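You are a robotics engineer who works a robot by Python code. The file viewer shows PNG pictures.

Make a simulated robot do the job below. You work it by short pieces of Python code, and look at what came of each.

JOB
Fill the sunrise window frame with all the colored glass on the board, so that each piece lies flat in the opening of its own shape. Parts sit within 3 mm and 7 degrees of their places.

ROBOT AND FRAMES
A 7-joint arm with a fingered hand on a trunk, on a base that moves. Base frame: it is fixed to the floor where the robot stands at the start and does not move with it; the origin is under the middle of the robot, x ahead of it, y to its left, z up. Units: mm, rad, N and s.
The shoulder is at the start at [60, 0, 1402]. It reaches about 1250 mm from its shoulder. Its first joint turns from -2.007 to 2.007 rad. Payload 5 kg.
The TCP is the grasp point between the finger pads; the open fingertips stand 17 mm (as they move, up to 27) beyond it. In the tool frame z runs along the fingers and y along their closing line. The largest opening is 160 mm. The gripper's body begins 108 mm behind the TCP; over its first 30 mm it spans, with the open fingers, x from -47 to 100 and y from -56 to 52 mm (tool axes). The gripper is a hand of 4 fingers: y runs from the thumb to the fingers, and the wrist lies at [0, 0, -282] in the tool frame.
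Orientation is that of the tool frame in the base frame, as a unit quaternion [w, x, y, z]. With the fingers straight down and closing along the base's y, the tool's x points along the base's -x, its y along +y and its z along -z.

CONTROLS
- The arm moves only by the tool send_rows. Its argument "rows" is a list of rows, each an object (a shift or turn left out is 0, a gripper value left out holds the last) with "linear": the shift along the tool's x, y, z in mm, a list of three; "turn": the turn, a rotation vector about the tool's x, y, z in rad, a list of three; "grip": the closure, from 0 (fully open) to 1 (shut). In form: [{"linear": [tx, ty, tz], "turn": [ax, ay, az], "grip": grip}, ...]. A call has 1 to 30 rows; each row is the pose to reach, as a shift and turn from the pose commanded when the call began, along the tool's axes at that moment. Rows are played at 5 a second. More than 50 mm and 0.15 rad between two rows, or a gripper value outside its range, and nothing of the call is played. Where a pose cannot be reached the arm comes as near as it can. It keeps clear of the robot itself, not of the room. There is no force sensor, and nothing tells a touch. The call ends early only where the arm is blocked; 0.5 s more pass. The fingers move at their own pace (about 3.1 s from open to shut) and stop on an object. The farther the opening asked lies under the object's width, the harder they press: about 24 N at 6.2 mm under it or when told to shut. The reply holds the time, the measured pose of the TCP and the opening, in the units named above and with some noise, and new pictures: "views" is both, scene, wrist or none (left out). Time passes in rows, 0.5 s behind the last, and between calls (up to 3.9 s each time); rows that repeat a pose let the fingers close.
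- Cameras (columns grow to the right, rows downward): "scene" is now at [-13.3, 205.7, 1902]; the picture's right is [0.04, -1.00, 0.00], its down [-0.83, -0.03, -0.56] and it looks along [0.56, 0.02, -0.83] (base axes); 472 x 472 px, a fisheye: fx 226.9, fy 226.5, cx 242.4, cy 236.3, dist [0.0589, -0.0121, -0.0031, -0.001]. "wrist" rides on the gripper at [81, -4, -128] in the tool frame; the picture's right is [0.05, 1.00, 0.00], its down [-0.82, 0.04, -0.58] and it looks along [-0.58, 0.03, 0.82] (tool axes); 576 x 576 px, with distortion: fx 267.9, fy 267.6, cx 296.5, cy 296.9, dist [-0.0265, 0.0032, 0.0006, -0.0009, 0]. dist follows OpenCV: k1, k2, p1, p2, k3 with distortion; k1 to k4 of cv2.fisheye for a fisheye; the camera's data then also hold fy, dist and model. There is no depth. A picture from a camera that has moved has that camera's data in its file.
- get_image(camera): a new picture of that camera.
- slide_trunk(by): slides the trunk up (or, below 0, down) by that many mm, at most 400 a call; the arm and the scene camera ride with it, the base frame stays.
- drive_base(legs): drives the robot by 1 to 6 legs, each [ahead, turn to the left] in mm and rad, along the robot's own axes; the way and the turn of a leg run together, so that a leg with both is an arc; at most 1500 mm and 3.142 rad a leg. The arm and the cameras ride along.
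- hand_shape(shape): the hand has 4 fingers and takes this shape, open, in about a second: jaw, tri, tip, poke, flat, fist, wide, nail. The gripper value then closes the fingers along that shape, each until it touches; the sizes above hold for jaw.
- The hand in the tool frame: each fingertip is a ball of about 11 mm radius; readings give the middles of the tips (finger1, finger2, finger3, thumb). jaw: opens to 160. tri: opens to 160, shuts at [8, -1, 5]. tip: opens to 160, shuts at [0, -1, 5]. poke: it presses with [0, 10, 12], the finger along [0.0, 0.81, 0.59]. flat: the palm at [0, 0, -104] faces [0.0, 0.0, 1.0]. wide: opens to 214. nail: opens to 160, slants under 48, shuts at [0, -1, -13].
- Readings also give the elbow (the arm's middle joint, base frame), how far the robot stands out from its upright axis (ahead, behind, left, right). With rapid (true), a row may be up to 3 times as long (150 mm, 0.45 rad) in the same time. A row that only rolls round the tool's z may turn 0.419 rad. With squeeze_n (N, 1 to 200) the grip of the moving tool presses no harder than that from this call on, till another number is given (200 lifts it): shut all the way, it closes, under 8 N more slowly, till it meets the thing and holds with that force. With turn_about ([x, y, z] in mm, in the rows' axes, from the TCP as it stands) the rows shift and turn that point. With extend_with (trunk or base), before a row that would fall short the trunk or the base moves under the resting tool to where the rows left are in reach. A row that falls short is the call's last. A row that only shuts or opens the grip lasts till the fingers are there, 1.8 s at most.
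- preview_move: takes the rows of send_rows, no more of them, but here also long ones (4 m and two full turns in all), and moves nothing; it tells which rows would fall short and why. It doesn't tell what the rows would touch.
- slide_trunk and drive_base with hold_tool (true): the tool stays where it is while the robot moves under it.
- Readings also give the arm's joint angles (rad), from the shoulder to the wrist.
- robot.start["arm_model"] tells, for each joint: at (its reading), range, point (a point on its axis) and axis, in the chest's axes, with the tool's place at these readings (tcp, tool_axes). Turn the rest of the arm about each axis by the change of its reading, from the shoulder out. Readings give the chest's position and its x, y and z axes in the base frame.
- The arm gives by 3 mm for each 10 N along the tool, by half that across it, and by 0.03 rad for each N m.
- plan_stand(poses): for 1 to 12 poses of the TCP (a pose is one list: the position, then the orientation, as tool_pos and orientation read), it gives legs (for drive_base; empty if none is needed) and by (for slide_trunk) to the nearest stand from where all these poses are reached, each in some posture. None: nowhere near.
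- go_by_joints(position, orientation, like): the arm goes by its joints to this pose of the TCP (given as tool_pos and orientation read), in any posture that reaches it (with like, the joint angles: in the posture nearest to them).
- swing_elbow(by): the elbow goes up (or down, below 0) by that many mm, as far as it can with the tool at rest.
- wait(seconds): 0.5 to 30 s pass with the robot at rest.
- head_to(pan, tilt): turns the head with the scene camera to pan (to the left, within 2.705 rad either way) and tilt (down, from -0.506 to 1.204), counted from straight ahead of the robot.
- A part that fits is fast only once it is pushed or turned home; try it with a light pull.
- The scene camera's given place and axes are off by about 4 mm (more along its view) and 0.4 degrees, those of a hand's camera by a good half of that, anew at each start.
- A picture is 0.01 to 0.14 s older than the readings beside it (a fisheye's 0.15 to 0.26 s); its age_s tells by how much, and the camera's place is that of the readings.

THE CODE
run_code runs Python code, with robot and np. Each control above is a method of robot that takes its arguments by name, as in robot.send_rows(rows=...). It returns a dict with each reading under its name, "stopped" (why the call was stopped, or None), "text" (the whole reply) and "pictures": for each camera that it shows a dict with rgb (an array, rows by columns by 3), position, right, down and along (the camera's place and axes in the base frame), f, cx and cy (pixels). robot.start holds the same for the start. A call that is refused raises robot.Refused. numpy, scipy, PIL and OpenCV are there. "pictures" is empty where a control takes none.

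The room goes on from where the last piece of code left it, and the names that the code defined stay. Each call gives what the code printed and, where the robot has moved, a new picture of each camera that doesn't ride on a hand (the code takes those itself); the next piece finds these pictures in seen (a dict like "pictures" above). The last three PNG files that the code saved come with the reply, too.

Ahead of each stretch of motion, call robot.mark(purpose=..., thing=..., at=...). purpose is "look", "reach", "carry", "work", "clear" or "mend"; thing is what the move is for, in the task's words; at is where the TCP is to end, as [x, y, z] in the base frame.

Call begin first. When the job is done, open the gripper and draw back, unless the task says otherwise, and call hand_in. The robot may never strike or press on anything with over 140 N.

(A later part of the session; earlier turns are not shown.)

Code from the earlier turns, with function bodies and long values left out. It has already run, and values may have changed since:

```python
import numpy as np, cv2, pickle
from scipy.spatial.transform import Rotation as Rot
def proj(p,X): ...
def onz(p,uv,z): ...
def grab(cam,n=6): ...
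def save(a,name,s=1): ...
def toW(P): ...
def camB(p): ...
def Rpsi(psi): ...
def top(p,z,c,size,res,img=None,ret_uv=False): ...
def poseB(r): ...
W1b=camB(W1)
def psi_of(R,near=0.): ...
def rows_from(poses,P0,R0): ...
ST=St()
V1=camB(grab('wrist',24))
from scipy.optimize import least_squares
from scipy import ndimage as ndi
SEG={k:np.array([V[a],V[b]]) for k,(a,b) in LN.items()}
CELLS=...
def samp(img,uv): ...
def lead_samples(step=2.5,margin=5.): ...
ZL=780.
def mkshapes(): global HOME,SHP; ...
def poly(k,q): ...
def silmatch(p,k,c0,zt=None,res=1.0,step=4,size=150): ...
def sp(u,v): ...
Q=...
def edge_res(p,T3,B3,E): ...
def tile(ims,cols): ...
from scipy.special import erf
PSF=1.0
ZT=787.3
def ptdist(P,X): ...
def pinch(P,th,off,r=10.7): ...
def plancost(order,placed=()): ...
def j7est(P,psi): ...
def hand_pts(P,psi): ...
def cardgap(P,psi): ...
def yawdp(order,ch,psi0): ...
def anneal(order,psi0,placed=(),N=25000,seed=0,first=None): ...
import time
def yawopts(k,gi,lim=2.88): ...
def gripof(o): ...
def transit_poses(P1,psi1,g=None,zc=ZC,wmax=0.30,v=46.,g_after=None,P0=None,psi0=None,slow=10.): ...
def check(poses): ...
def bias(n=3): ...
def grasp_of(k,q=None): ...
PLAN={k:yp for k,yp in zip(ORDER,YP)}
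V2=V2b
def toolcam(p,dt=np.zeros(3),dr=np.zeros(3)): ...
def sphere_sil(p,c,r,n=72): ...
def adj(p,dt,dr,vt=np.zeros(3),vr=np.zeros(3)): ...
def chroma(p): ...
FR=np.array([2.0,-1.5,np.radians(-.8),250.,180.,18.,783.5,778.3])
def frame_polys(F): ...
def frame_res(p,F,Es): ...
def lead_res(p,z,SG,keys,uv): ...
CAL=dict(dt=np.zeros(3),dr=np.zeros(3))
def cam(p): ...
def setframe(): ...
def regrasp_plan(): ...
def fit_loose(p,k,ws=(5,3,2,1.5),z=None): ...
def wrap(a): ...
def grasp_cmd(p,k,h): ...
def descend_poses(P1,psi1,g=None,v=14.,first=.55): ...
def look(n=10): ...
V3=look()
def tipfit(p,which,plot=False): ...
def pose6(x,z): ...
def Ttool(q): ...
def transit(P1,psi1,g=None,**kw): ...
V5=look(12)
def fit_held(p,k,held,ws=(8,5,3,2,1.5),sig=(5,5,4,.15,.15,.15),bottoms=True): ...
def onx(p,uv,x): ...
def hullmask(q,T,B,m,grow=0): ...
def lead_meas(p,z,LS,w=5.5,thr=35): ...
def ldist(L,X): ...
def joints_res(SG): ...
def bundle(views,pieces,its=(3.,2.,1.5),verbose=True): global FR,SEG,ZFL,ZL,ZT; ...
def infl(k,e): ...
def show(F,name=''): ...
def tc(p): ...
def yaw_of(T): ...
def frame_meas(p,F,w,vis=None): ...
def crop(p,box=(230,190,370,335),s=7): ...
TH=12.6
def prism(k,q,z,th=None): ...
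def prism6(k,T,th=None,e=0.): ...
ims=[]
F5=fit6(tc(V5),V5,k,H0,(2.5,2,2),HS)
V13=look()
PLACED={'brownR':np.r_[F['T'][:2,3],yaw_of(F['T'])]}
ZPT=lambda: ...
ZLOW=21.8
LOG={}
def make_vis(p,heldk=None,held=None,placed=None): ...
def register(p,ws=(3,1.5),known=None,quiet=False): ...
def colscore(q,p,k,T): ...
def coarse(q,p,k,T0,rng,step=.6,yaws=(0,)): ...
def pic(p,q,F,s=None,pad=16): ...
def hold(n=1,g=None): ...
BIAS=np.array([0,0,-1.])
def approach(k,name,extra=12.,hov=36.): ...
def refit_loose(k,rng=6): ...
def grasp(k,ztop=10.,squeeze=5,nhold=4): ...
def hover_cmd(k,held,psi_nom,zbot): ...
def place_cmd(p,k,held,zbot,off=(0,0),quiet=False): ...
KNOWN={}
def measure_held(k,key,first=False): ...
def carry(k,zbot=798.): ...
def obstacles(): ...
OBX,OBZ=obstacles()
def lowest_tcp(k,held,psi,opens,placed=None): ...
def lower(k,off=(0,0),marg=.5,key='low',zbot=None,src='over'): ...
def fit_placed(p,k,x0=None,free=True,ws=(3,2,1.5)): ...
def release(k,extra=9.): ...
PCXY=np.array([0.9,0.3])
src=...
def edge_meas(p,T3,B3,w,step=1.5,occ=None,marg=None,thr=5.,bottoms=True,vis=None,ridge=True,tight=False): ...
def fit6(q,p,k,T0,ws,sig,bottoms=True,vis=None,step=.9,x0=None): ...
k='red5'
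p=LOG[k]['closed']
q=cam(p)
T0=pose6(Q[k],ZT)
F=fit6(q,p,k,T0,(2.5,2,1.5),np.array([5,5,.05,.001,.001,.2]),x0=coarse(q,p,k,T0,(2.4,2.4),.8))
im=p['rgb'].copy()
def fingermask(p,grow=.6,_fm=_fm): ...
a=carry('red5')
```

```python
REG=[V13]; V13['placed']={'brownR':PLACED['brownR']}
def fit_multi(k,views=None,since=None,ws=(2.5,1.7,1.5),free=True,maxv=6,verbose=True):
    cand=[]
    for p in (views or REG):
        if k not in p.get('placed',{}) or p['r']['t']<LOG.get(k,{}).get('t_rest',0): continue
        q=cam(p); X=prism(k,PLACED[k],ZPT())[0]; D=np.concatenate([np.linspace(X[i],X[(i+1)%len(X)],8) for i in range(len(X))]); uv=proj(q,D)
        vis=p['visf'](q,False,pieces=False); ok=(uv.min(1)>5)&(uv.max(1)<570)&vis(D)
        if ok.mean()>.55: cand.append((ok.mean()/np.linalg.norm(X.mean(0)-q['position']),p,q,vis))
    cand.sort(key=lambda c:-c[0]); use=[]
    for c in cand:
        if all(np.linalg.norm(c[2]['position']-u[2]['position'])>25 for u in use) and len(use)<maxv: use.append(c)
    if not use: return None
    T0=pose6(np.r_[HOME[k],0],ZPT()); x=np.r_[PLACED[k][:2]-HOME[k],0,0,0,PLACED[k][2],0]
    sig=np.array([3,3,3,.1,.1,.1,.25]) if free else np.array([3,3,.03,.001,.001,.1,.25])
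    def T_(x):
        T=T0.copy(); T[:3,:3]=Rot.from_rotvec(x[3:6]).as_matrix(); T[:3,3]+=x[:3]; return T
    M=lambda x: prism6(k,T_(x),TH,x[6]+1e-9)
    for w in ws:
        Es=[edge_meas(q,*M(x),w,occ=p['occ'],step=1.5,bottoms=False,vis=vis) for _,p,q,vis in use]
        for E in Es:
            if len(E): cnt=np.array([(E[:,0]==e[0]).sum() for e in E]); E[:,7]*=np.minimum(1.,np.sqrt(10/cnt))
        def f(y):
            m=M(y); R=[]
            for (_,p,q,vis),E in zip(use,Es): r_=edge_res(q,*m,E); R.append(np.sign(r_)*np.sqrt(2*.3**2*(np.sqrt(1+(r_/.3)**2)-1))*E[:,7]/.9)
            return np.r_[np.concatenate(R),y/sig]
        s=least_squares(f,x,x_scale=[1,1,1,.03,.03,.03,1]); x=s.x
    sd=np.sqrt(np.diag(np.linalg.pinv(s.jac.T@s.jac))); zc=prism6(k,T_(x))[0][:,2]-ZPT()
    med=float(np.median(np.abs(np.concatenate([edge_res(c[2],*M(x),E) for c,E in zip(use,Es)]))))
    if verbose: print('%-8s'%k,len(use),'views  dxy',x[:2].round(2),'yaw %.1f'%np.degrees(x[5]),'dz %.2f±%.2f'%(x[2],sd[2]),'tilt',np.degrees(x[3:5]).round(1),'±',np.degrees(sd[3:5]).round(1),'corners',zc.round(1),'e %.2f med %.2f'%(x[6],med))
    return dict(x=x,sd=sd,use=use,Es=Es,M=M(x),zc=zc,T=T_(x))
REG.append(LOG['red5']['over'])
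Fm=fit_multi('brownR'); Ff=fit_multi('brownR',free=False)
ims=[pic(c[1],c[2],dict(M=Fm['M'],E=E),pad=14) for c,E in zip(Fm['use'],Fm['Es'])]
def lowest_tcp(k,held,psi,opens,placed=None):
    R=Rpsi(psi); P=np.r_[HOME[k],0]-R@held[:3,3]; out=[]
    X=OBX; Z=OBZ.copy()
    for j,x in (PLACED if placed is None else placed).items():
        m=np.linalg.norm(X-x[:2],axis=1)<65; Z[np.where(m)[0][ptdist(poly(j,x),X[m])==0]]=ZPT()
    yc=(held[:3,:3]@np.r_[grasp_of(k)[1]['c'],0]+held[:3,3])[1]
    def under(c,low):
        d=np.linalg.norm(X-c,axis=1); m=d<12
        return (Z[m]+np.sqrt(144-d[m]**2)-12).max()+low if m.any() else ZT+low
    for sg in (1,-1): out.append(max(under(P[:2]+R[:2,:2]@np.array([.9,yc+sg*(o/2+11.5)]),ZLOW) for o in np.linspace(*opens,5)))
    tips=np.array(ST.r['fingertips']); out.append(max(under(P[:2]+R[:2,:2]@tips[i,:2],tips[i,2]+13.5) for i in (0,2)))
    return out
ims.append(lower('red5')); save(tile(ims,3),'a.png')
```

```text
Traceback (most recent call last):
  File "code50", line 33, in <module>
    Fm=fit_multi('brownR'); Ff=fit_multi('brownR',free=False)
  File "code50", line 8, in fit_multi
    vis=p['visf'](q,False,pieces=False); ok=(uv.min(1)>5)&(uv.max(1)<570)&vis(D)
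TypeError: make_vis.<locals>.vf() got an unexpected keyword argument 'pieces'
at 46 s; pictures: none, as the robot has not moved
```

```python
make_vis(V13,placed={'brownR':PLACED['brownR']})
Fm=fit_multi('brownR'); Ff=fit_multi('brownR',free=False)
ims=[pic(c[1],c[2],dict(M=Fm['M'],E=E),pad=14) for c,E in zip(Fm['use'],Fm['Es'])]
def lowest_tcp(k,held,psi,opens,placed=None):
    R=Rpsi(psi); P=np.r_[HOME[k],0]-R@held[:3,3]; out=[]
    X=OBX; Z=OBZ.copy()
    for j,x in (PLACED if placed is None else placed).items():
        m=np.linalg.norm(X-x[:2],axis=1)<65; Z[np.where(m)[0][ptdist(poly(j,x),X[m])==0]]=ZPT()
    yc=(held[:3,:3]@np.r_[grasp_of(k)[1]['c'],0]+held[:3,3])[1]
    def under(c,low):
        d=np.linalg.norm(X-c,axis=1); m=d<12
        return (Z[m]+np.sqrt(144-d[m]**2)-12).max()+low if m.any() else ZT+low
    for sg in (1,-1): out.append(max(under(P[:2]+R[:2,:2]@np.array([.9,yc+sg*(o/2+11.5)]),ZLOW) for o in np.linspace(*opens,5)))
    tips=np.array(ST.r['fingertips']); out.append(max(under(P[:2]+R[:2,:2]@tips[i,:2],tips[i,2]+13.5) for i in (0,2)))
    return out
ims.append(lower('red5')); save(tile(ims,3),'a.png')
```

```text
brownR   2 views  dxy [-0.1  -0.68] yaw -0.1 dz 0.12±0.57 tilt [-0.4 -1.1] ± [1.9 1.1] corners [-0.4 -0.4  0.7  0.4] e 0.01 med 0.32
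brownR   2 views  dxy [-0.05 -0.67] yaw -0.1 dz 0.00±0.03 tilt [ 0. -0.] ± [0.1 0.1] corners [-0. -0.  0.  0.] e 0.02 med 0.38
 lowest TCP (finger, thumb) [803.7 803.6 799.7] bottom 781.7, drop 1.0
t 47.5 n 4 P [ 68.7  -8.5 802.7] psi 7.5 err [-0.   1.1 -2.7] [ 3.  3. -3.] open 26.4 j7 -1.464 stop None
 held d [0.01 0.05 0.05] [-0.   -0.19  0.03] e -0.13 th 0.09 sd [0.19 0.14 0.26] [0.3 0.5 0.2] med 0.38 inl 0.62 {'ray5': (-0.1, 35), 'sun5': (0.7, 12), 'H': (-0.3, 28), 'H_': (-0.3, 28), 'ring5': (0.4, 10)}
 reg [-0.33  0.87 -0.44] [-2.  -0.8 -0.5] [(199, 0.11), (189, 0.2), (0, 0)] sd [0.07 0.04 0.09] act-cmd [ 0.4  0.7 -1.9] [ 3.  1. -4.]
 piece-home [-0.3   0.01] yaw -0.34 bottom z 780.8 tilt [0.4 0.1] worst corner 0.38
at 48 s; pictures: scene, a.png
```

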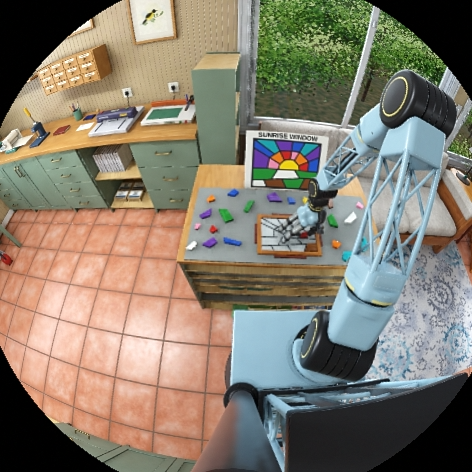

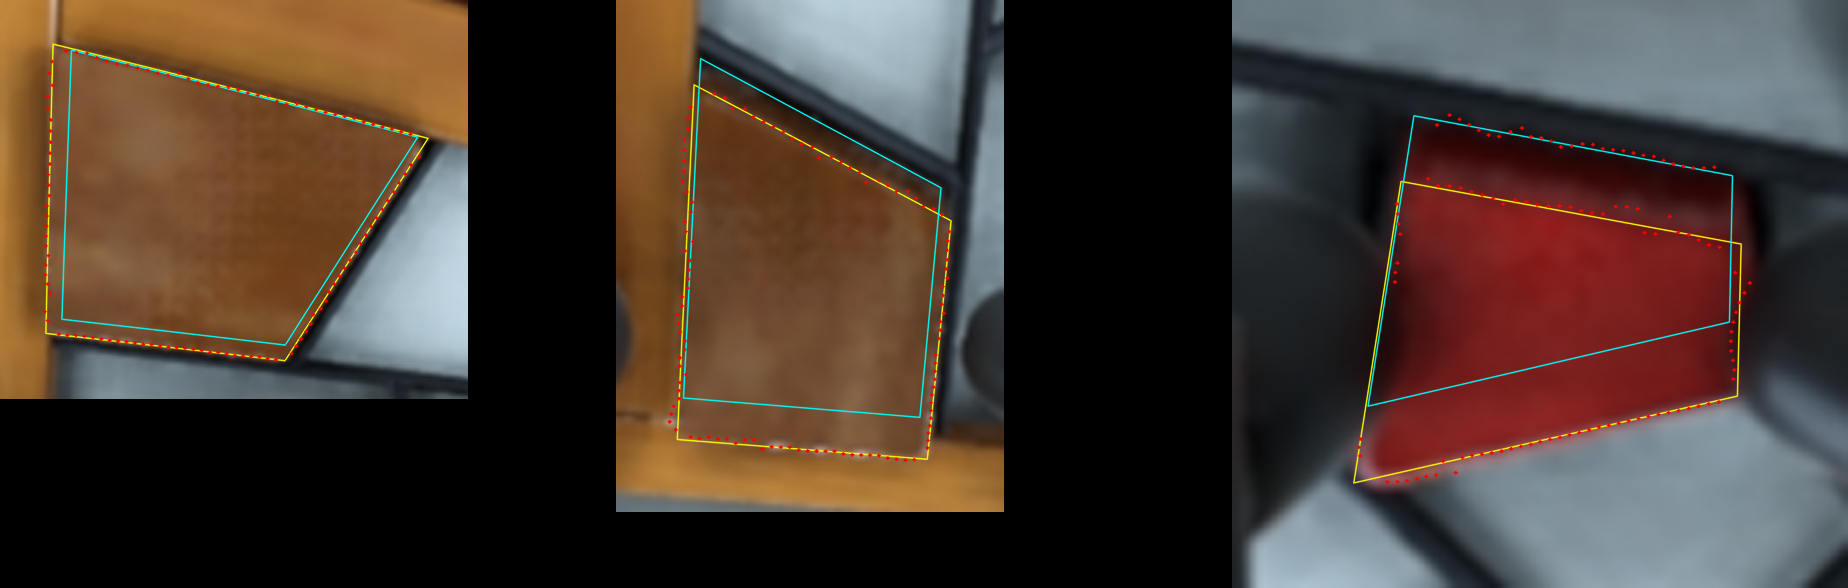

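```python
KNOWN['brownR']=PLACED['brownR']=np.r_[Ff['T'][:2,3],yaw_of(Ff['T'])]
_rel=release
def release(k,extra=9.):
    a=_rel(k,extra); LOG[k]['t_rest']=ST.r['t']; REG.append(LOG[k]['after']); return a
a=release('red5')
b=approach('purpleL','large purple glass piece for the left of the sky')
save(tile([a,b],2),'a.png'); save(LOG['purpleL']['hover']['rgb'],'b.png',1.5)
```

```text
t 49.0 n 1 P [ 68.7  -8.5 802.8] psi 7.5 err [-0.   1.1 -2.6] [ 3.  3. -3.] open 41.1 j7 -1.464 stop None
 reg [-0.3   0.92 -0.42] [-2.1 -0.5 -0.6] [(257, 0.1), (196, 0.2), (69, 0.12)] sd [0.06 0.04 0.08] act-cmd [ 0.4  0.7 -1.8] [ 3.  1. -4.]
 placed, free d [-0.61 -0.23  0.31] [-2.72 -0.46 -0.32] e 0.03 th 0.00 sd [0.17 0.69 1.16] [1.3 2.  1. ] med 0.26 inl 0.85 {'ray5': (0.1, 35), 'sun5': (-0.1, 14), 'H': (0.2, 28), 'ring5': (-0.2, 27)}
 placed, flat d [-0.58 -0.07  0.  ] [-0.   -0.   -0.54] e -0.05 th 0.00 sd [0.14 0.17 0.05] [0.1 0.1 0.8] med 0.36 inl 0.82 {'ray5': (0.3, 35), 'sun5': (-0.3, 13), 'H': (0.6, 28), 'ring5': (-0.2, 27)}
 shift in tool axes [-0.    0.58  0.  ]
t 51.5 n 10 P [-55.  220.3 836.1] psi 25.8 err [0.3 1.1 0.3] [2. 1. 0.] open 64.8 j7 -1.656 stop None
 loose d [-1.49 -0.98 -0.  ] [-0.   -0.    0.16] e -0.07 th 0.11 sd [0.18 0.15 0.05] [0.1 0.1 0.4] med 0.39 inl 0.73 {'left': (-0.2, 71), 'H': (0.3, 51), 'ring0': (-0.8, 40), 'ray1': (0.3, 65), 'ray1_': (-0.7, 65)}
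at 52 s; pictures: scene, a.png, b.png
```

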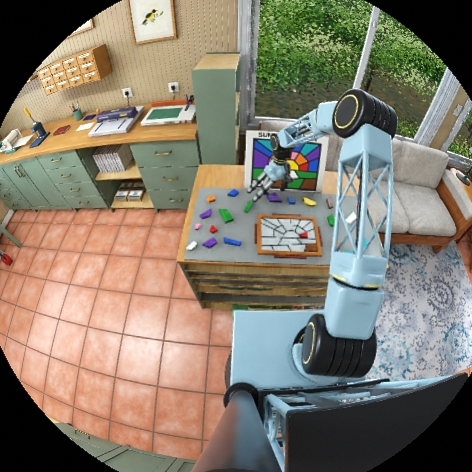

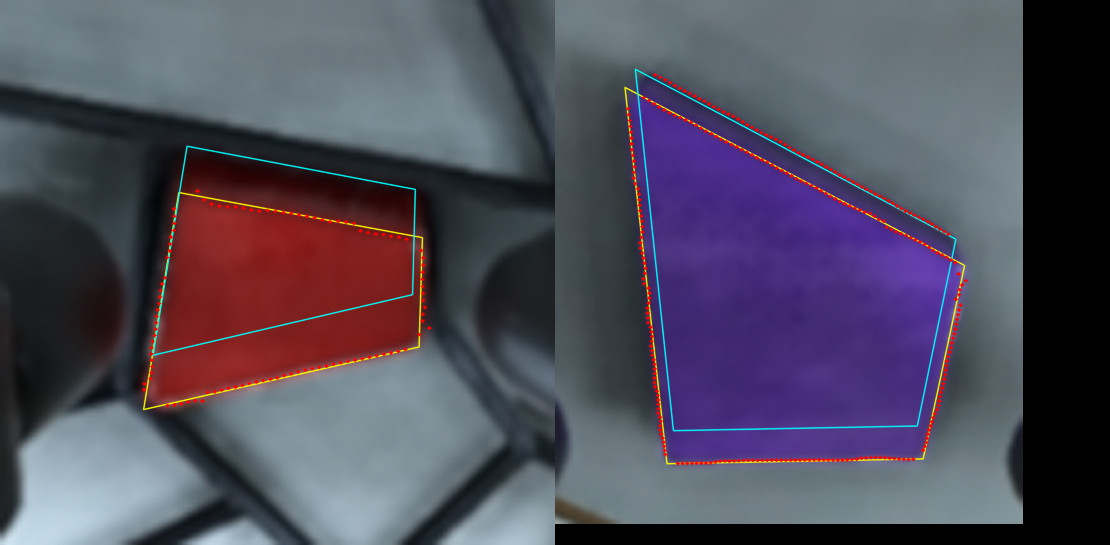

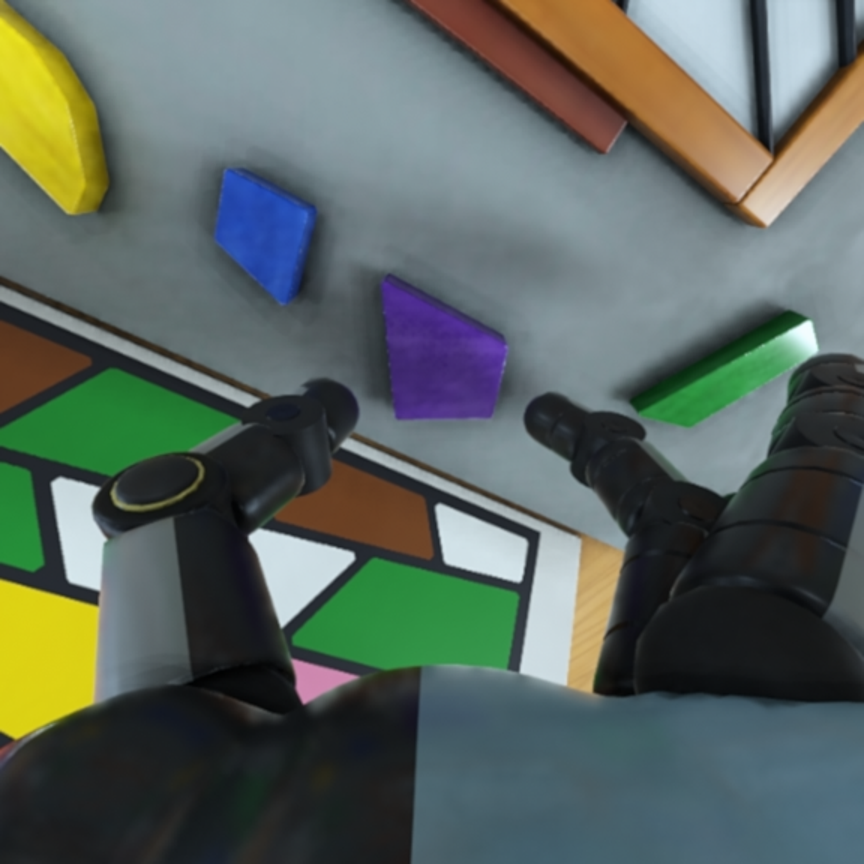

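```python
k='purpleL'
a=grasp(k,ztop=10.8,squeeze=5,nhold=3)
w=grasp_of(k)[1]['w']; assert w-9<ST.r['opening']<w-1,ST.r['opening']
b=carry(k); REG.append(LOG[k]['over'])
save(tile([a,b],2),'a.png')
```

```text
t 54.7 n 8 P [-56.4 219.5 798.9] psi 26.0 err [ 0.2  1.1 -0.8] [ 4. -0. -3.] open 48.2 j7 -1.641 stop None
 w 53.2 [[29.8, 105.0, -1.4], [-0.1, 33.9, 5.9], [-29.5, 105.4, -1.3], [0.3, -36.9, 3.8]]
 closed d [ 0.66  0.61 -0.  ] [-0.   -0.    0.03] e -0.02 th 0.12 sd [0.17 0.16 0.05] [0.1 0.1 0.3] med 0.32 inl 0.74 {'left': (-0.1, 55), 'H': (0.1, 51), 'ring0': (-0.3, 30), 'ray1': (0.3, 65), 'ray1_': (-0.4, 65)}
 in tool [ 2.33 -2.82 10.5 ]
t 61.2 n 30 P [-94.5   9.7 830. ] psi -185.1 err [-0.6  1.3  0.5] [ 6. -1. -3.] open 0.3 j7 1.276 stop None
t 61.7 n 1 P [-92.7   8.1 821.4] psi -185.3 err [ 1.2 -0.2 -0.7] [ 6. -3.  2.] open 0.3 j7 1.269 stop None
  [[30.2, 99.9, 1.0], [0.2, 7.2, 6.2], [-29.7, 99.6, 2.4], [0.1, -11.9, 4.4]]
 held d [1.4  4.13 1.28] [ 0.68 -2.11 -3.27] e -0.10 th -0.00 sd [0.46 0.26 0.75] [1.1 1.4 0.7] med 0.70 inl 0.46 {'left': (0.3, 36), 'H': (-0.2, 2), 'ring0': (0.1, 8), 'ray1': (-0.2, 33), 'ray1_': (0.1, 45)}
 reg [-0.69 -0.24 -0.91] [ 1.2  1.  -0.5] [(255, 0.11), (185, 0.15), (0, 0)] sd [0.08 0.06 0.12] act-cmd [-0.4 -0.1 -1.4] [ 7. -3.  1.]
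 piece-home [3.85 0.81] yaw 3.36 bottom z 796.4 tilt [0.4 1.5] worst corner 5.97
at 62 s; pictures: scene, a.png
```

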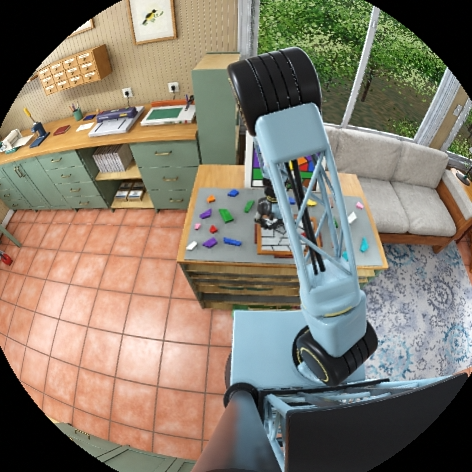

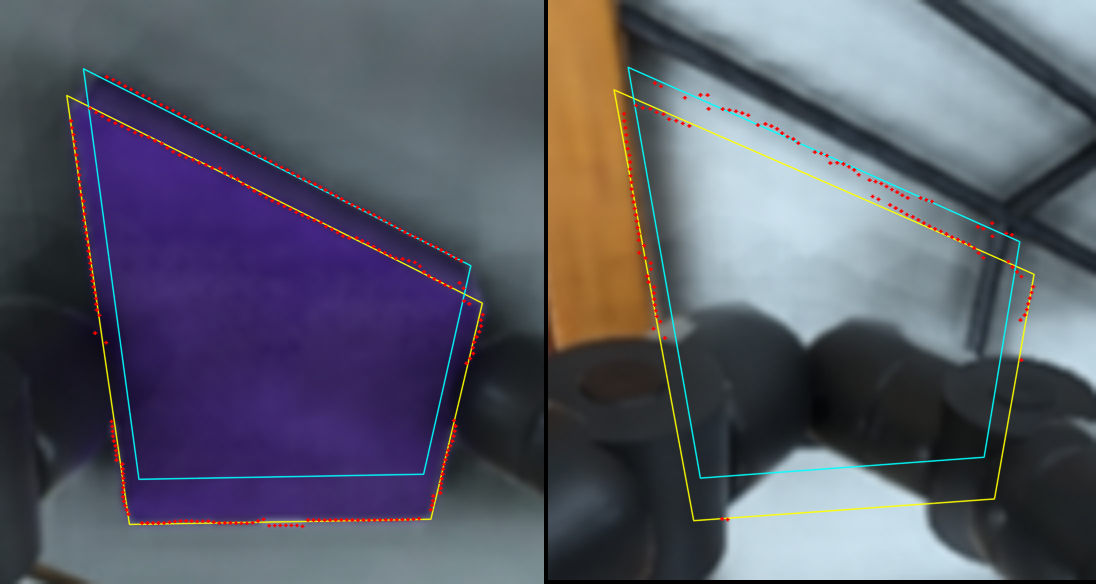

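```python
S2=camB(grab('scene',8))
save(top(S2,ZT,(0,70),(1000,500),0.7),'a.png'); save(LOG[k]['over']['rgb'],'b.png',1.7)
```

```text
at 62 s; pictures: a.png, b.png
```

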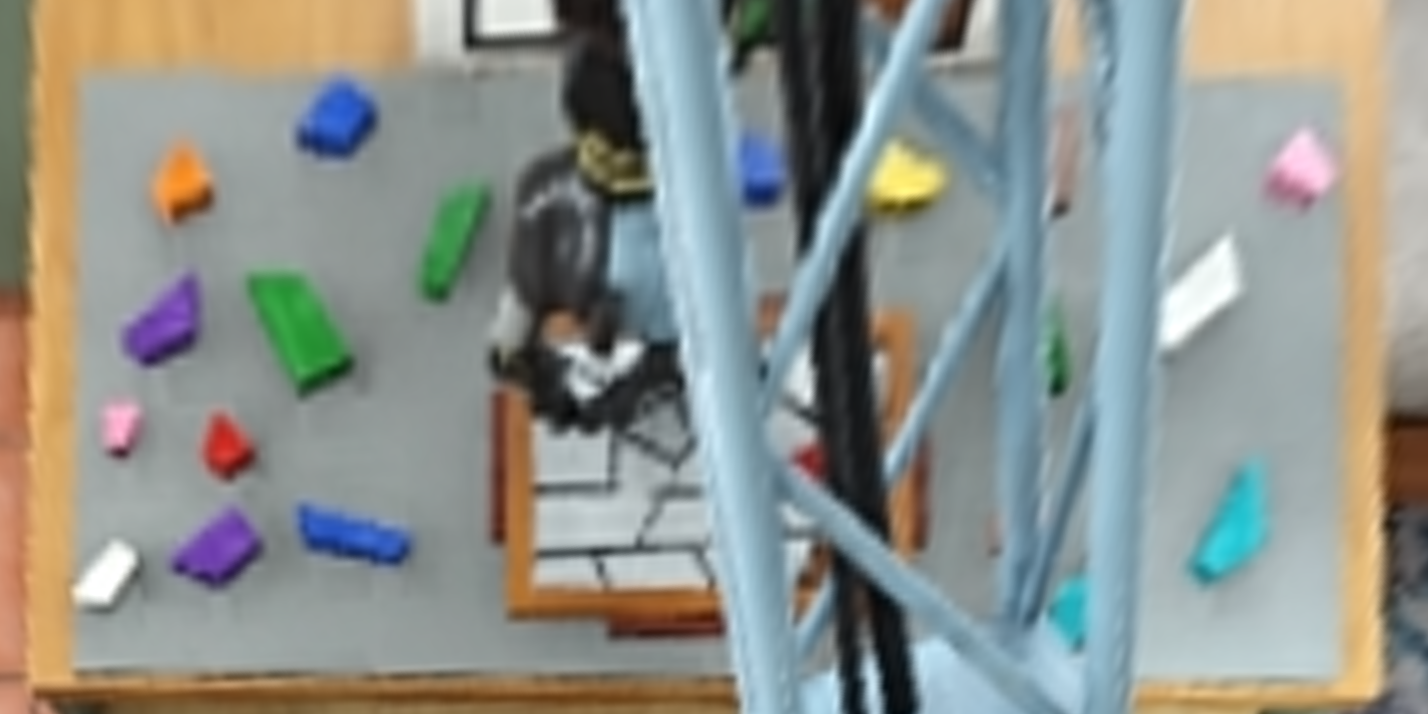

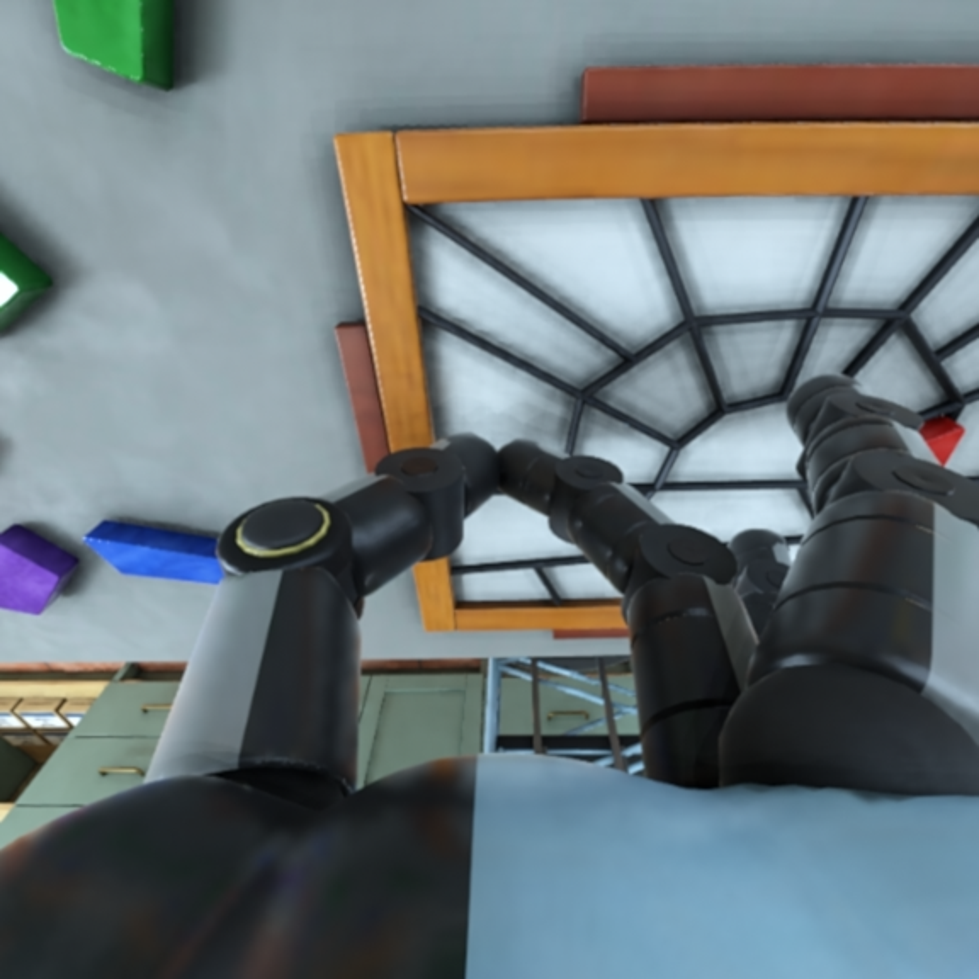

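```python
REG.pop(); p=LOG['purpleL']['over']; make_vis(p); register(p,known=KNOWN); REG.append(p); LOG['purpleL_try1']=LOG.pop('purpleL')
def play(poses,**kw):
    nch=(len(poses)+29)//30; cuts=np.linspace(0,len(poses),nch+1).round().astype(int)
    for a,b in zip(cuts[:-1],cuts[1:]):
        ch=poses[a:b]
        r=robot.send_rows(rows=rows_from(ch,ST.P,ST.R),**kw)
        ST.r=r; ST.P,ST.R=ch[-1][0].copy(),ch[-1][1].copy()
        for c in ch: ST.psi=psi_of(c[1],ST.psi)
        Pm,Rm=poseB(r); e=Pm-ST.P; er=Rot.from_matrix(Rm@ST.R.T).as_rotvec()
        ST.log.append((ST.P.copy(),ST.psi,e,er,r['joint angles']))
        print('t',r['t'],'n',len(ch),'P',Pm.round(1),'psi %.1f'%np.degrees(ST.psi),'err',e.round(1),(er*1e3).round(0),'open',r['opening'],'j7',r['joint angles'][6],r['stopped'] or '')
        if r['stopped'] or 'out of reach' in r['text']: print(r['text']); raise RuntimeError('stopped')
    return r
a=approach('greenB','green glass piece for the bottom row')
S3=camB(grab('scene',8))
save(a,'a.png'); save(top(S3,ZT,(0,70),(1000,500),0.7),'b.png')
```

```text
reg [-0.65 -0.17 -0.98] [ 0.9  0.9 -0.7] [(294, 0.11), (185, 0.17), (0, 0)] sd [0.07 0.05 0.12] act-cmd [-0.3 -0.1 -1.4] [ 6. -3.  1.]
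t 64.2 n 11 P [229.8  83.8 834. ] psi -169.5 err [ 1.6  1.  -1.8] [ 0.  6. -3.] open 45.3 j7 0.62 
 loose d [-0.58  0.65 -0.  ] [ 0.    0.   -2.12] e -0.08 th 0.11 sd [0.14 0.23 0.05] [0.1 0.1 0.4] med 0.31 inl 0.66 {'b2': (0.6, 34), 'b2_': (-0.9, 34), 'bot': (-0.2, 51), 'b3': (0.2, 40), 'Lo': (-0.0, 85)}
at 64 s; pictures: scene, a.png, b.png
```

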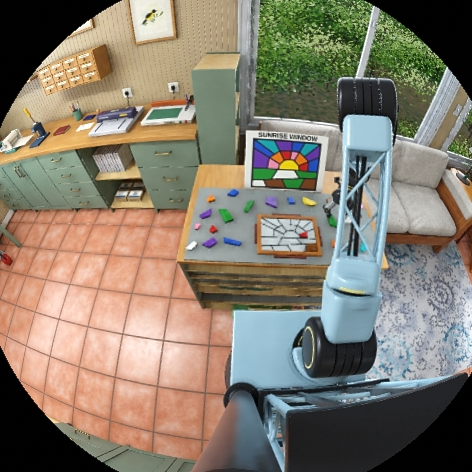

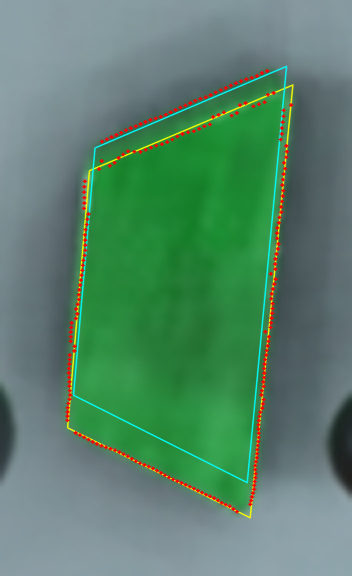

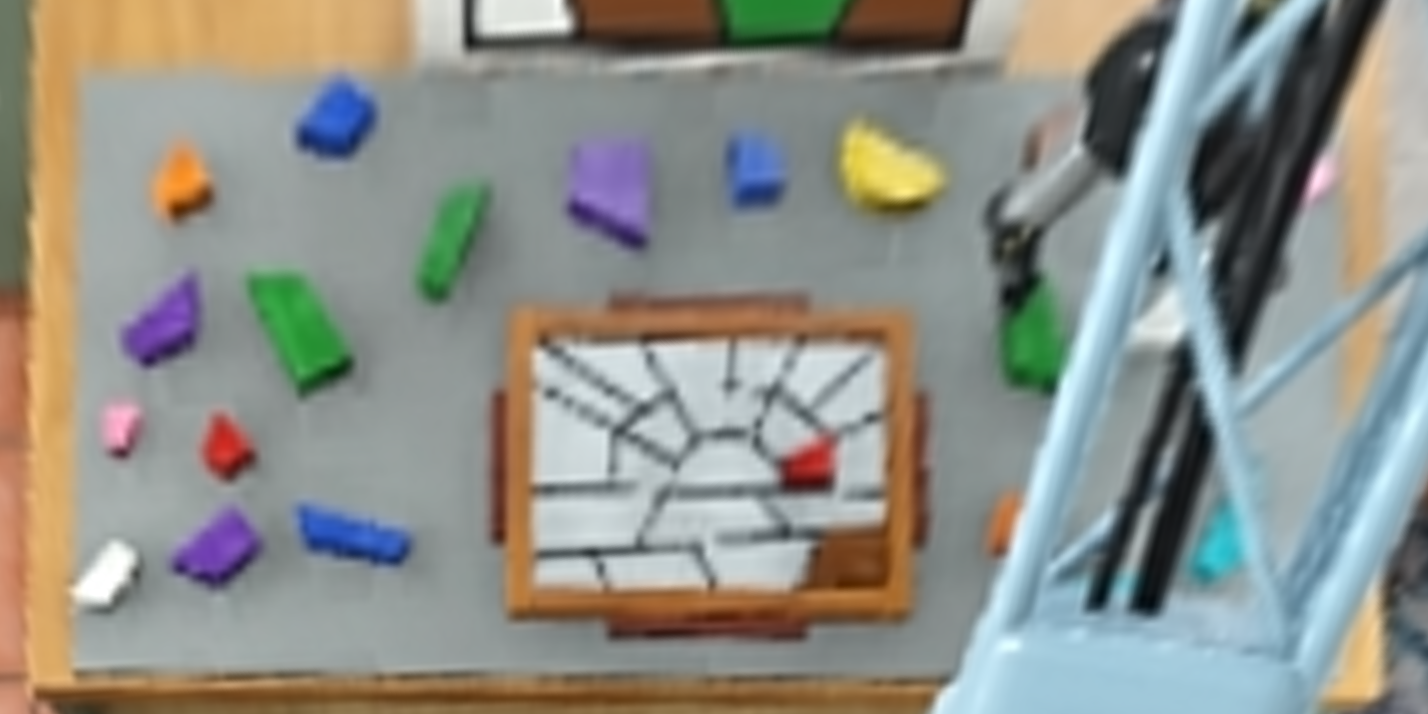

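```python
m=silmatch(S3,'purpleL',np.array([-71.,198.]))[:3]; print([(round(a,2),b[:2].round(),round(np.degrees(b[2]))) for a,b in m])
Q['purpleL']=m[0][1]+[4,-2,0]
def carry(k,zbot=798.,squeeze=None):
    P1,ps1=hover_cmd(k,LOG[k]['held'],PLAN[k][1],zbot)
    poses=transit(P1-BIAS,ps1,None,slow=8.,zc=840.,wmax=.149); t=check(poses)['text']; assert t.startswith('every row'),t
    robot.mark(purpose='carry',thing=LOG[k]['name'],at=toW(P1-[0,0,12]).tolist())
    r=play(poses,**({'squeeze_n':squeeze} if squeeze else {})); print(' ',r['fingertips'])
    assert r['opening']>grasp_of(k)[1]['w']-12,'piece lost'
    a=measure_held(k,'over',True); REG.append(LOG[k]['over']); return a
k='greenB'
a=grasp(k,ztop=8.3,squeeze=2.5,nhold=4); save(a,'a.png')
```

```text
[(np.float64(0.83), array([-71., 191.]), 176), (np.float64(0.73), array([-70., 190.]), -68), (np.float64(0.73), array([-71., 190.]), -4)]
t 67.0 n 9 P [228.1  83.  797.9] psi -171.3 err [ 0.2 -0.5 -0.4] [1. 4. 4.] open 31.8 j7 0.62 
 w 34.0 [[30.0, 115.0, -6.9], [0.3, 25.6, 5.8], [-29.4, 113.4, -7.1], [-0.1, -27.7, 3.8]]
 closed d [ 0.23 -1.45 -0.  ] [0.01 0.   0.45] e 0.00 th 0.17 sd [0.15 0.19 0.05] [0.1 0.1 0.4] med 0.51 inl 0.60 {'b2': (0.5, 34), 'b2_': (-1.2, 34), 'bot': (-0.7, 36), 'b3': (0.1, 40), 'Lo': (-0.3, 78)}
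 in tool [0.05 1.69 9.6 ]
at 67 s; pictures: scene, a.png
```

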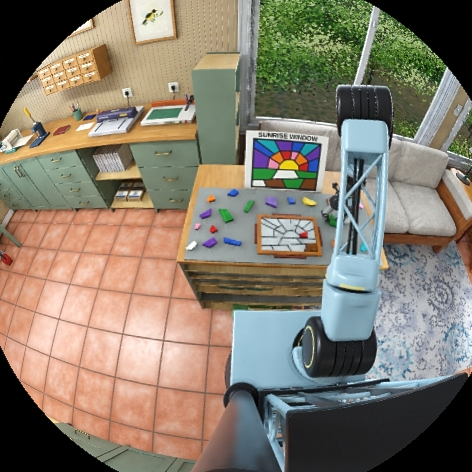

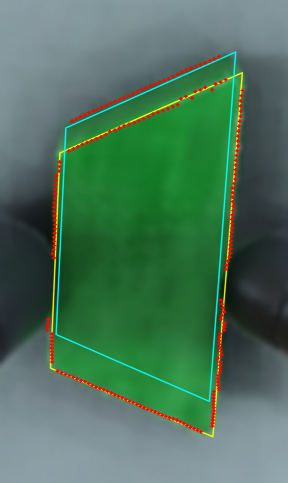

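```python
EPOCH={k:0 for k in SHP}; EPOCH['purpleL']=1; GONE={'brownR':22.3,'red5':41.,}; FACT={}; PX={}
def loose_at(p):
    """the loose pieces that lay still on the mat when p was taken"""
    t=p.get('t',p.get('r',{}).get('t',0)); out={}
    for j in SHP:
        if j in GONE and t>GONE[j]: continue
        if j=='purpleL' and t<54: out[j]=(j,0)
        elif j=='purpleL' and t<58: continue
        else: out[j]=(j,EPOCH[j])
    return out
def numJ(f,x,h):
    r0=f(x); return r0,np.stack([(f(x+np.eye(len(x))[i]*h[i])-r0)/h[i] for i in range(len(x))],1)
def add_view(p,skip=(),verbose=False):
    p.setdefault('vc',np.zeros(6)); v0=p['vc'].copy(); q=cam(p); fs=[]; hv=np.array([.01]*3+[1e-5]*3); got=[]
    if 'visf' not in p: make_vis(p,placed={j:x for j,x in PLACED.items() if LOG.get(j,{}).get('t_rest',35)<=p.get('t',p['r']['t'])})
    vf=p['visf']; A=lambda v: adj(p,CAL['dt'],CAL['dr'],v[:3],v[3:])
    rw=lambda r_: 1/np.sqrt(np.sqrt(1+(r_/.3)**2)*(1+(r_/1.5)**2))
    LS=lead_samples(2.,4.); idx,uv,off,wid=lead_meas(q,ZL,LS,5.5)
    if len(idx): ok=(np.abs(off)<2.)&vf(q,True)(onz(q,uv,ZL)); idx,uv=idx[ok],uv[ok]
    lk=[LS[i][0] for i in idx]; Ef=frame_meas(q,FR,3.5,vf(q,False))
    if len(idx)+sum(map(len,Ef))>15:
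        r0,J=numJ(lambda v:np.r_[lead_res(A(v),ZL,SEG,lk,uv),frame_res(A(v),FR,Ef)*.6],v0,hv); w=rw(r0)/1.0
        fs.append((None,r0*w-(J*w[:,None])@v0,J*w[:,None])); got.append('frame')
    vh=vf(q,False,pieces=False)
    for j,key in loose_at(p).items():
        if j in skip: continue
        x=PX.get(key,Q[j] if key[1]==EPOCH[j] else Q0[j]); X=prism(j,x,ZT)[0]; D=np.concatenate([np.linspace(X[i],X[(i+1)%len(X)],8) for i in range(len(X))]); u=proj(q,D)
        d=X.mean(0)-q['position']
        if ((u.min(1)>5)&(u.max(1)<570)&vh(D)).mean()<.6 or np.linalg.norm(d)>(470 if q['position'][2]>1000 else 310): continue
        T0=pose6(x,ZT); x0=None
        if key not in PX: x0=coarse(q,p,j,T0,(6,6),1.5,np.radians([-8,-4,0,4,8]))
        F=fit6(q,p,j,T0,(3,2,1.5),np.array([6,6,.02,.001,.001,.2]),x0=x0,bottoms=False,vis=vh,step=1.5)
        if F['inl']<.6 or F['n']<20 or len(F['per'])<3: 
            if verbose: print('  skip',j,round(F['inl'],2),F['n'])
            continue
        E=F['E']; x=np.r_[F['T'][:2,3],yaw_of(F['T'])]; xr=PX.get(key,x); x[2]=xr[2]+wrap(x[2]-xr[2]); PX.setdefault(key,x.copy())
        y0=np.r_[v0,x,F['x'][6]]
        r0,J=numJ(lambda y:edge_res(A(y[:6]),*prism6(j,pose6(y[6:9],ZT),TH,y[9]+1e-9),E),y0,np.r_[hv,.01,.01,1e-4,.01]); w=rw(r0)*E[:,7]/1.0
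        J=J*w[:,None]; b=r0*w-J@y0; J=np.r_[J,[np.eye(10)[9]/.2]]; b=np.r_[b,0]
        je=J[:,9]/np.linalg.norm(J[:,9]); Pj=np.eye(len(b))-np.outer(je,je)
        fs.append((key,Pj@b,Pj@J[:,:9])); got.append(j)
    FACT[id(p)]=(p,fs)
    if verbose: print(p.get('t',p['r']['t']),got)
def solve():
    views=list(FACT.values()); keys=list(PX); o=6*len(views); n=o+3*len(keys); H=np.zeros((n,n)); g=np.zeros(n)
    for i,(p,fs) in enumerate(views):
        iv=np.arange(6*i,6*i+6); H[iv,iv]+=1/np.array([.6]*3+[.0015]*3)**2
        for key,b,J in fs:
            ii=iv if key is None else np.r_[iv,o+3*keys.index(key)+np.arange(3)]; H[np.ix_(ii,ii)]+=J.T@J; g[ii]-=J.T@b
    for m,key in enumerate(keys):
        ii=o+3*m+np.arange(3); w=1/np.array([30,30,1.])**2; H[ii,ii]+=w; g[ii]+=w*PX[key]
    C=np.linalg.inv(H); x=C@g; sd=np.sqrt(np.diag(C))
    for i,(p,fs) in enumerate(views): p['vc_g']=x[6*i:6*i+6]; p['sd_g']=sd[6*i:6*i+6]; p['vc']=p['vc_g'] if 'luv' not in p else p['vc']
    for m,key in enumerate(keys):
        PX[key]=x[o+3*m:o+3*m+3]
        if key[1]==EPOCH[key[0]]: Q[key[0]]=PX[key].copy()
Q0={'purpleL':np.r_[LOG['purpleL_try1']['Floose']['T'][:2,3],yaw_of(LOG['purpleL_try1']['Floose']['T'])]}
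Q['blueL']=np.array([-251,-54,np.radians(20)]); LOG.setdefault('brownR',{})['t_rest']=35.
W1b['t']=12.8; V1['t']=16.9; W1b['r']={'t':12.8}; V1['r']['t']=16.9
for p in (W1b,V1,V2,V3,V5): p.pop('visf',None)
make_vis(V5,'brownR',F5['T'],placed={})
t0=time.time()
L=LOG; old=[(W1b,()),(V1,()),(V2,()),(V3,()),(V5,()),(V13,()),(L['red5']['hover'],()),(L['red5']['closed'],()),(L['red5']['over'],()),(L['red5']['after'],()),(L['purpleL_try1']['hover'],()),(L['purpleL_try1']['closed'],()),(L['purpleL_try1']['over'],()),(L['greenB']['hover'],()),(L['greenB']['closed'],('greenB',))]
for p,sk in old: add_view(p,sk,True)
solve(); print(time.time()-t0)
for p,sk in old: print(p['r']['t'],p['vc_g'][:3].round(2),(p['vc_g'][3:]*1e3).round(1),'sd',p['sd_g'][:3].round(2))
print({k_:(v[:2].round(1).tolist(),round(float(np.degrees(v[2])),1)) for k_,v in PX.items()})
```

```text
12.8 ['frame', 'tealL', 'tealR', 'orange4', 'red5', 'whiteM', 'greenB']
16.9 ['frame', 'purpleL', 'blueT', 'orange4', 'yellow', 'brownR']
20.0 ['frame', 'blueL', 'red2', 'greenL', 'greenR', 'brownR']
22.0 ['frame', 'red2', 'greenL', 'brownR']
28.3 ['frame', 'tealR', 'orange4']
35.8 ['frame', 'tealR', 'orange4']
38.2 ['tealL', 'orange4', 'red5', 'whiteM', 'greenB']
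  skip orange4 0.5 56
  skip greenB 0.56 97
41.5 ['tealL']
  skip orange4 0.94 36
46.3 ['frame', 'greenB']
49.0 ['frame']
51.5 ['frame', 'purpleL', 'blueT', 'greenR']
54.7 ['frame', 'blueT']
61.7 ['frame']
64.2 ['frame', 'orange4', 'whiteM', 'greenB']
  skip orange4 0.39 41
67.0 ['frame']
57.845576763153076
12.8 [-0.25 -0.57  0.11] [-0.9  1.1 -1.8] sd [0.39 0.42 0.43]
16.9 [ 0.68 -0.71  0.12] [-0.7 -1.3  0.7] sd [0.27 0.28 0.16]
20.0 [-0.14  0.29 -0.03] [ 0.6  0.8 -0. ] sd [0.22 0.24 0.19]
22.0 [-0.43 -0.07  0.07] [-0.2  1.3  0.1] sd [0.18 0.21 0.2 ]
28.3 [0.09 0.58 0.02] [ 0.3 -0.1  1.8] sd [0.2  0.21 0.17]
35.8 [ 0.56 -0.64  0.65] [-0.8 -0.9 -0.3] sd [0.2  0.19 0.17]
38.2 [-0.11 -0.71  0.34] [-0.5  2.7 -0.6] sd [0.27 0.3  0.28]
41.5 [-0.04 -0.59  0.39] [-0.8 -0.3 -0.5] sd [0.48 0.48 0.45]
46.3 [ 0.85  0.6  -0.38] [-1.1  1.3 -0.2] sd [0.22 0.19 0.15]
49.0 [-0.24  0.84 -0.48] [-1.5 -0.2 -0.5] sd [0.22 0.17 0.15]
51.5 [ 0.65  1.05 -0.76] [ 1.4 -1.3 -1.2] sd [0.34 0.32 0.31]
54.7 [ 0.26  0.39 -0.03] [ 0.4 -0.5 -0.2] sd [0.36 0.29 0.39]
61.7 [-0.64 -0.13 -1.  ] [ 0.7  0.9 -0.7] sd [0.23 0.2  0.18]
64.2 [ 0.27 -0.38 -0.31] [ 2.4 -0.7  0.3] sd [0.3  0.27 0.26]
67.0 [-0.03  0.57 -0.15] [ 0.5  0.1 -0.5] sd [0.42 0.43 0.45]
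{('tealL', 0): ([368.0, -52.9], -84.7), ('tealR', 0): ([262.9, -107.4], 2.2), ('orange4', 0): ([221.0, -50.6], 16.5), ('red5', 0): ([292.8, 3.7], -131.2), ('whiteM', 0): ([337.9, 106.4], -140.4), ('greenB', 0): ([229.6, 84.2], -83.5), ('purpleL', 0): ([-52.7, 218.8], -149.1), ('blueT', 0): ([35.8, 203.6], 95.1), ('yellow', 0): ([128.5, 199.8], 150.2), ('brownR', 0): ([-197.2, 60.6], 164.9), ('blueL', 0): ([-251.4, -52.6], 18.9), ('red2', 0): ([-339.1, 10.7], -49.1), ('greenL', 0): ([-286.6, 94.5], 117.2), ('greenR', 0): ([-179.1, 156.9], -112.9)}
at 67 s; pictures: none, as the robot has not moved
```

```python
for p,sk in old[2:]:
    v=p['vc_g']; q=adj(p,CAL['dt'],CAL['dr'],v[:3],v[3:]); print(p['r']['t'],'cmd',p['cmdP'].round(0),'true-cmd',(q['Pt']-p['cmdP']).round(2),(Rot.from_matrix(q['Rt']@p['cmdR'].T).as_rotvec()*1e3).round(0),'reading-cmd z %.1f'%(poseB(p['r'])[0][2]-p['cmdP'][2]),'sd z %.2f'%p['sd_g'][2],'chest',p['r']['chest position'])
```

```text
20.0 cmd [-199.   61.  832.] true-cmd [-0.48  0.56 -0.99] [-2.  4.  3.] reading-cmd z -0.8 sd z 0.19 chest [225.3, 287.7, 1124.3]
22.0 cmd [-197.   60.  796.] true-cmd [-0.42  1.11  0.29] [ 1.  3. -0.] reading-cmd z 0.1 sd z 0.20 chest [225.0, 287.5, 1124.4]
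28.3 cmd [ 99. -71. 816.] true-cmd [ 0.7  -0.46 -1.32] [-3.  2.  3.] reading-cmd z 0.0 sd z 0.17 chest [225.3, 288.4, 1123.4]
35.8 cmd [ 99. -75. 810.] true-cmd [-0.17 -0.57 -1.1 ] [ 2. -2.  2.] reading-cmd z 0.4 sd z 0.17 chest [226.6, 287.8, 1124.0]
38.2 cmd [293.   6. 836.] true-cmd [-0.05 -1.27 -0.27] [-3.  9. -2.] reading-cmd z -1.2 sd z 0.28 chest [226.6, 287.8, 1124.0]
41.5 cmd [293.   7. 799.] true-cmd [-0.05  0.37 -0.21] [ 2.  0. -1.] reading-cmd z -0.5 sd z 0.45 chest [226.6, 287.7, 1124.0]
46.3 cmd [ 69.  -9. 821.] true-cmd [ 0.66  0.7  -1.29] [1. 3. 1.] reading-cmd z -1.2 sd z 0.15 chest [226.8, 287.9, 1123.5]
49.0 cmd [ 69. -10. 805.] true-cmd [ 0.4   0.64 -1.79] [ 3.  1. -4.] reading-cmd z -2.6 sd z 0.15 chest [226.6, 287.7, 1123.4]
51.5 cmd [-55. 219. 836.] true-cmd [0.65 0.99 0.11] [ 4. -3. -2.] reading-cmd z 0.3 sd z 0.31 chest [226.7, 287.8, 1123.9]
54.7 cmd [-57. 218. 800.] true-cmd [ 0.13  1.18 -0.42] [ 4. -3. -5.] reading-cmd z -0.8 sd z 0.39 chest [226.7, 287.8, 1123.9]
61.7 cmd [-94.   8. 822.] true-cmd [-0.32 -0.05 -1.4 ] [ 6. -3.  1.] reading-cmd z -0.7 sd z 0.18 chest [226.9, 287.9, 1124.1]
64.2 cmd [228.  83. 836.] true-cmd [ 0.15 -0.1  -1.81] [ 3.  5. -5.] reading-cmd z -1.8 sd z 0.26 chest [226.7, 287.7, 1123.7]
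67.0 cmd [228.  84. 798.] true-cmd [-0.08 -0.53 -0.05] [2. 3. 4.] reading-cmd z -0.4 sd z 0.45 chest [226.7, 287.7, 1123.7]
at 67 s; pictures: none, as the robot has not moved
```

```python
def set_held(k,p,F):
    """piece in the tool frame; the hand's height is the mean of three estimates"""
    z0=adj(p,CAL['dt'],CAL['dr'])['Pt'][2]; z=.35*z0+.25*poseB(p['r'])[0][2]+.4*(p['cmdP'][2]-.15)
    p['vc']=np.array([0,0,z-z0,0,0,0.]); q=cam(p); T0=pose6(Q[k],ZT)
    F=fit6(q,p,k,T0,(2.5,2,1.5),np.array([5,5,.05,.001,.001,.2]),x0=coarse(q,p,k,T0,(2.4,2.4),.8) if F is None else F['x']); show(F,' closed')
    LOG[k]['held0']=LOG[k]['held']=np.linalg.inv(Ttool(q))@F['T']; print(' in tool',LOG[k]['held'][:3,3].round(2),'z estimates',round(z0,1),poseB(p['r'])[0][2],round(p['cmdP'][2],1))
    return F
def grasp(k,ztop=8.5,squeeze=3,nhold=4):
    p=LOG[k]['hover']; q=cam(p); c,g=grasp_of(k); psa=psi_of(q['Rt'],ST.psi)
    d=(g['th']+Q[k][2]-psa+np.pi/2)%np.pi-np.pi/2; Rn=Rot.from_rotvec([0,0,d]).as_matrix()@q['Rt']
    P1=ST.P+(np.r_[c,ZT]-Rn@np.r_[PCXY,ztop]-q['Pt']); P1[2]=ZT+ztop+.15; ps1=ST.psi+d
    assert np.linalg.norm(P1[:2]-ST.P[:2])<12 and abs(d)<.3
    poses=descend_poses(P1,ps1); r=play(poses+[(P1,Rpsi(ps1),1.)]*nhold,squeeze_n=squeeze); print(' w %.1f'%g['w'],r['fingertips'])
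    p=look(); LOG[k]['closed']=p; F=set_held(k,p,None); GONE[k]=r['t']-.1
    return pic(p,cam(p),F)
k='greenB'; GONE[k]=66.9
set_held(k,LOG[k]['closed'],None)
b=carry(k,squeeze=7); save(b,'a.png'); save(LOG[k]['over']['rgb'],'b.png',1.5)
```

```text
closed d [-0.14 -1.33 -0.  ] [0.01 0.   0.36] e -0.03 th 0.17 sd [0.14 0.19 0.05] [0.1 0.1 0.4] med 0.49 inl 0.58 {'b2': (0.6, 34), 'b2_': (-1.1, 34), 'bot': (-0.7, 36), 'b3': (0.1, 40), 'Lo': (-0.2, 78)}
 in tool [0.2  1.69 9.36] z estimates 798.4 797.9 798.3
t 70.6 n 16 P [ 35.9 -74.3 820.1] psi -87.9 err [ 0.1  0.3 -0.9] [-1.  6.  3.] open 30.9 j7 -0.227 
  [[29.6, 99.1, 3.2], [0.6, 25.0, 5.5], [-29.7, 95.3, 4.0], [-0.1, -27.7, 3.8]]
 held d [ 0.19 -0.73  0.01] [-0.35  0.07  0.92] e -0.02 th 0.17 sd [0.45 0.13 0.79] [1.  0.7 0.3] med 0.46 inl 0.57 {'b2': (0.2, 33), 'b2_': (-1.1, 34), 'bot': (0.1, 33), 'b3': (-0.1, 40), 'Lo': (0.0, 80)}
 reg [-1.16 -1.03 -0.19] [-0.5  2.7  0.4] [(259, 0.1), (91, 0.08), (42, 0.13)] sd [0.11 0.07 0.14] act-cmd [-0.1 -0.  -1.5] [-2.  6. -1.]
 piece-home [-0.39 -0.75] yaw -0.97 bottom z 797.5 tilt [ 0.3 -0.4] worst corner 1.43
at 71 s; pictures: scene, a.png, b.png
```

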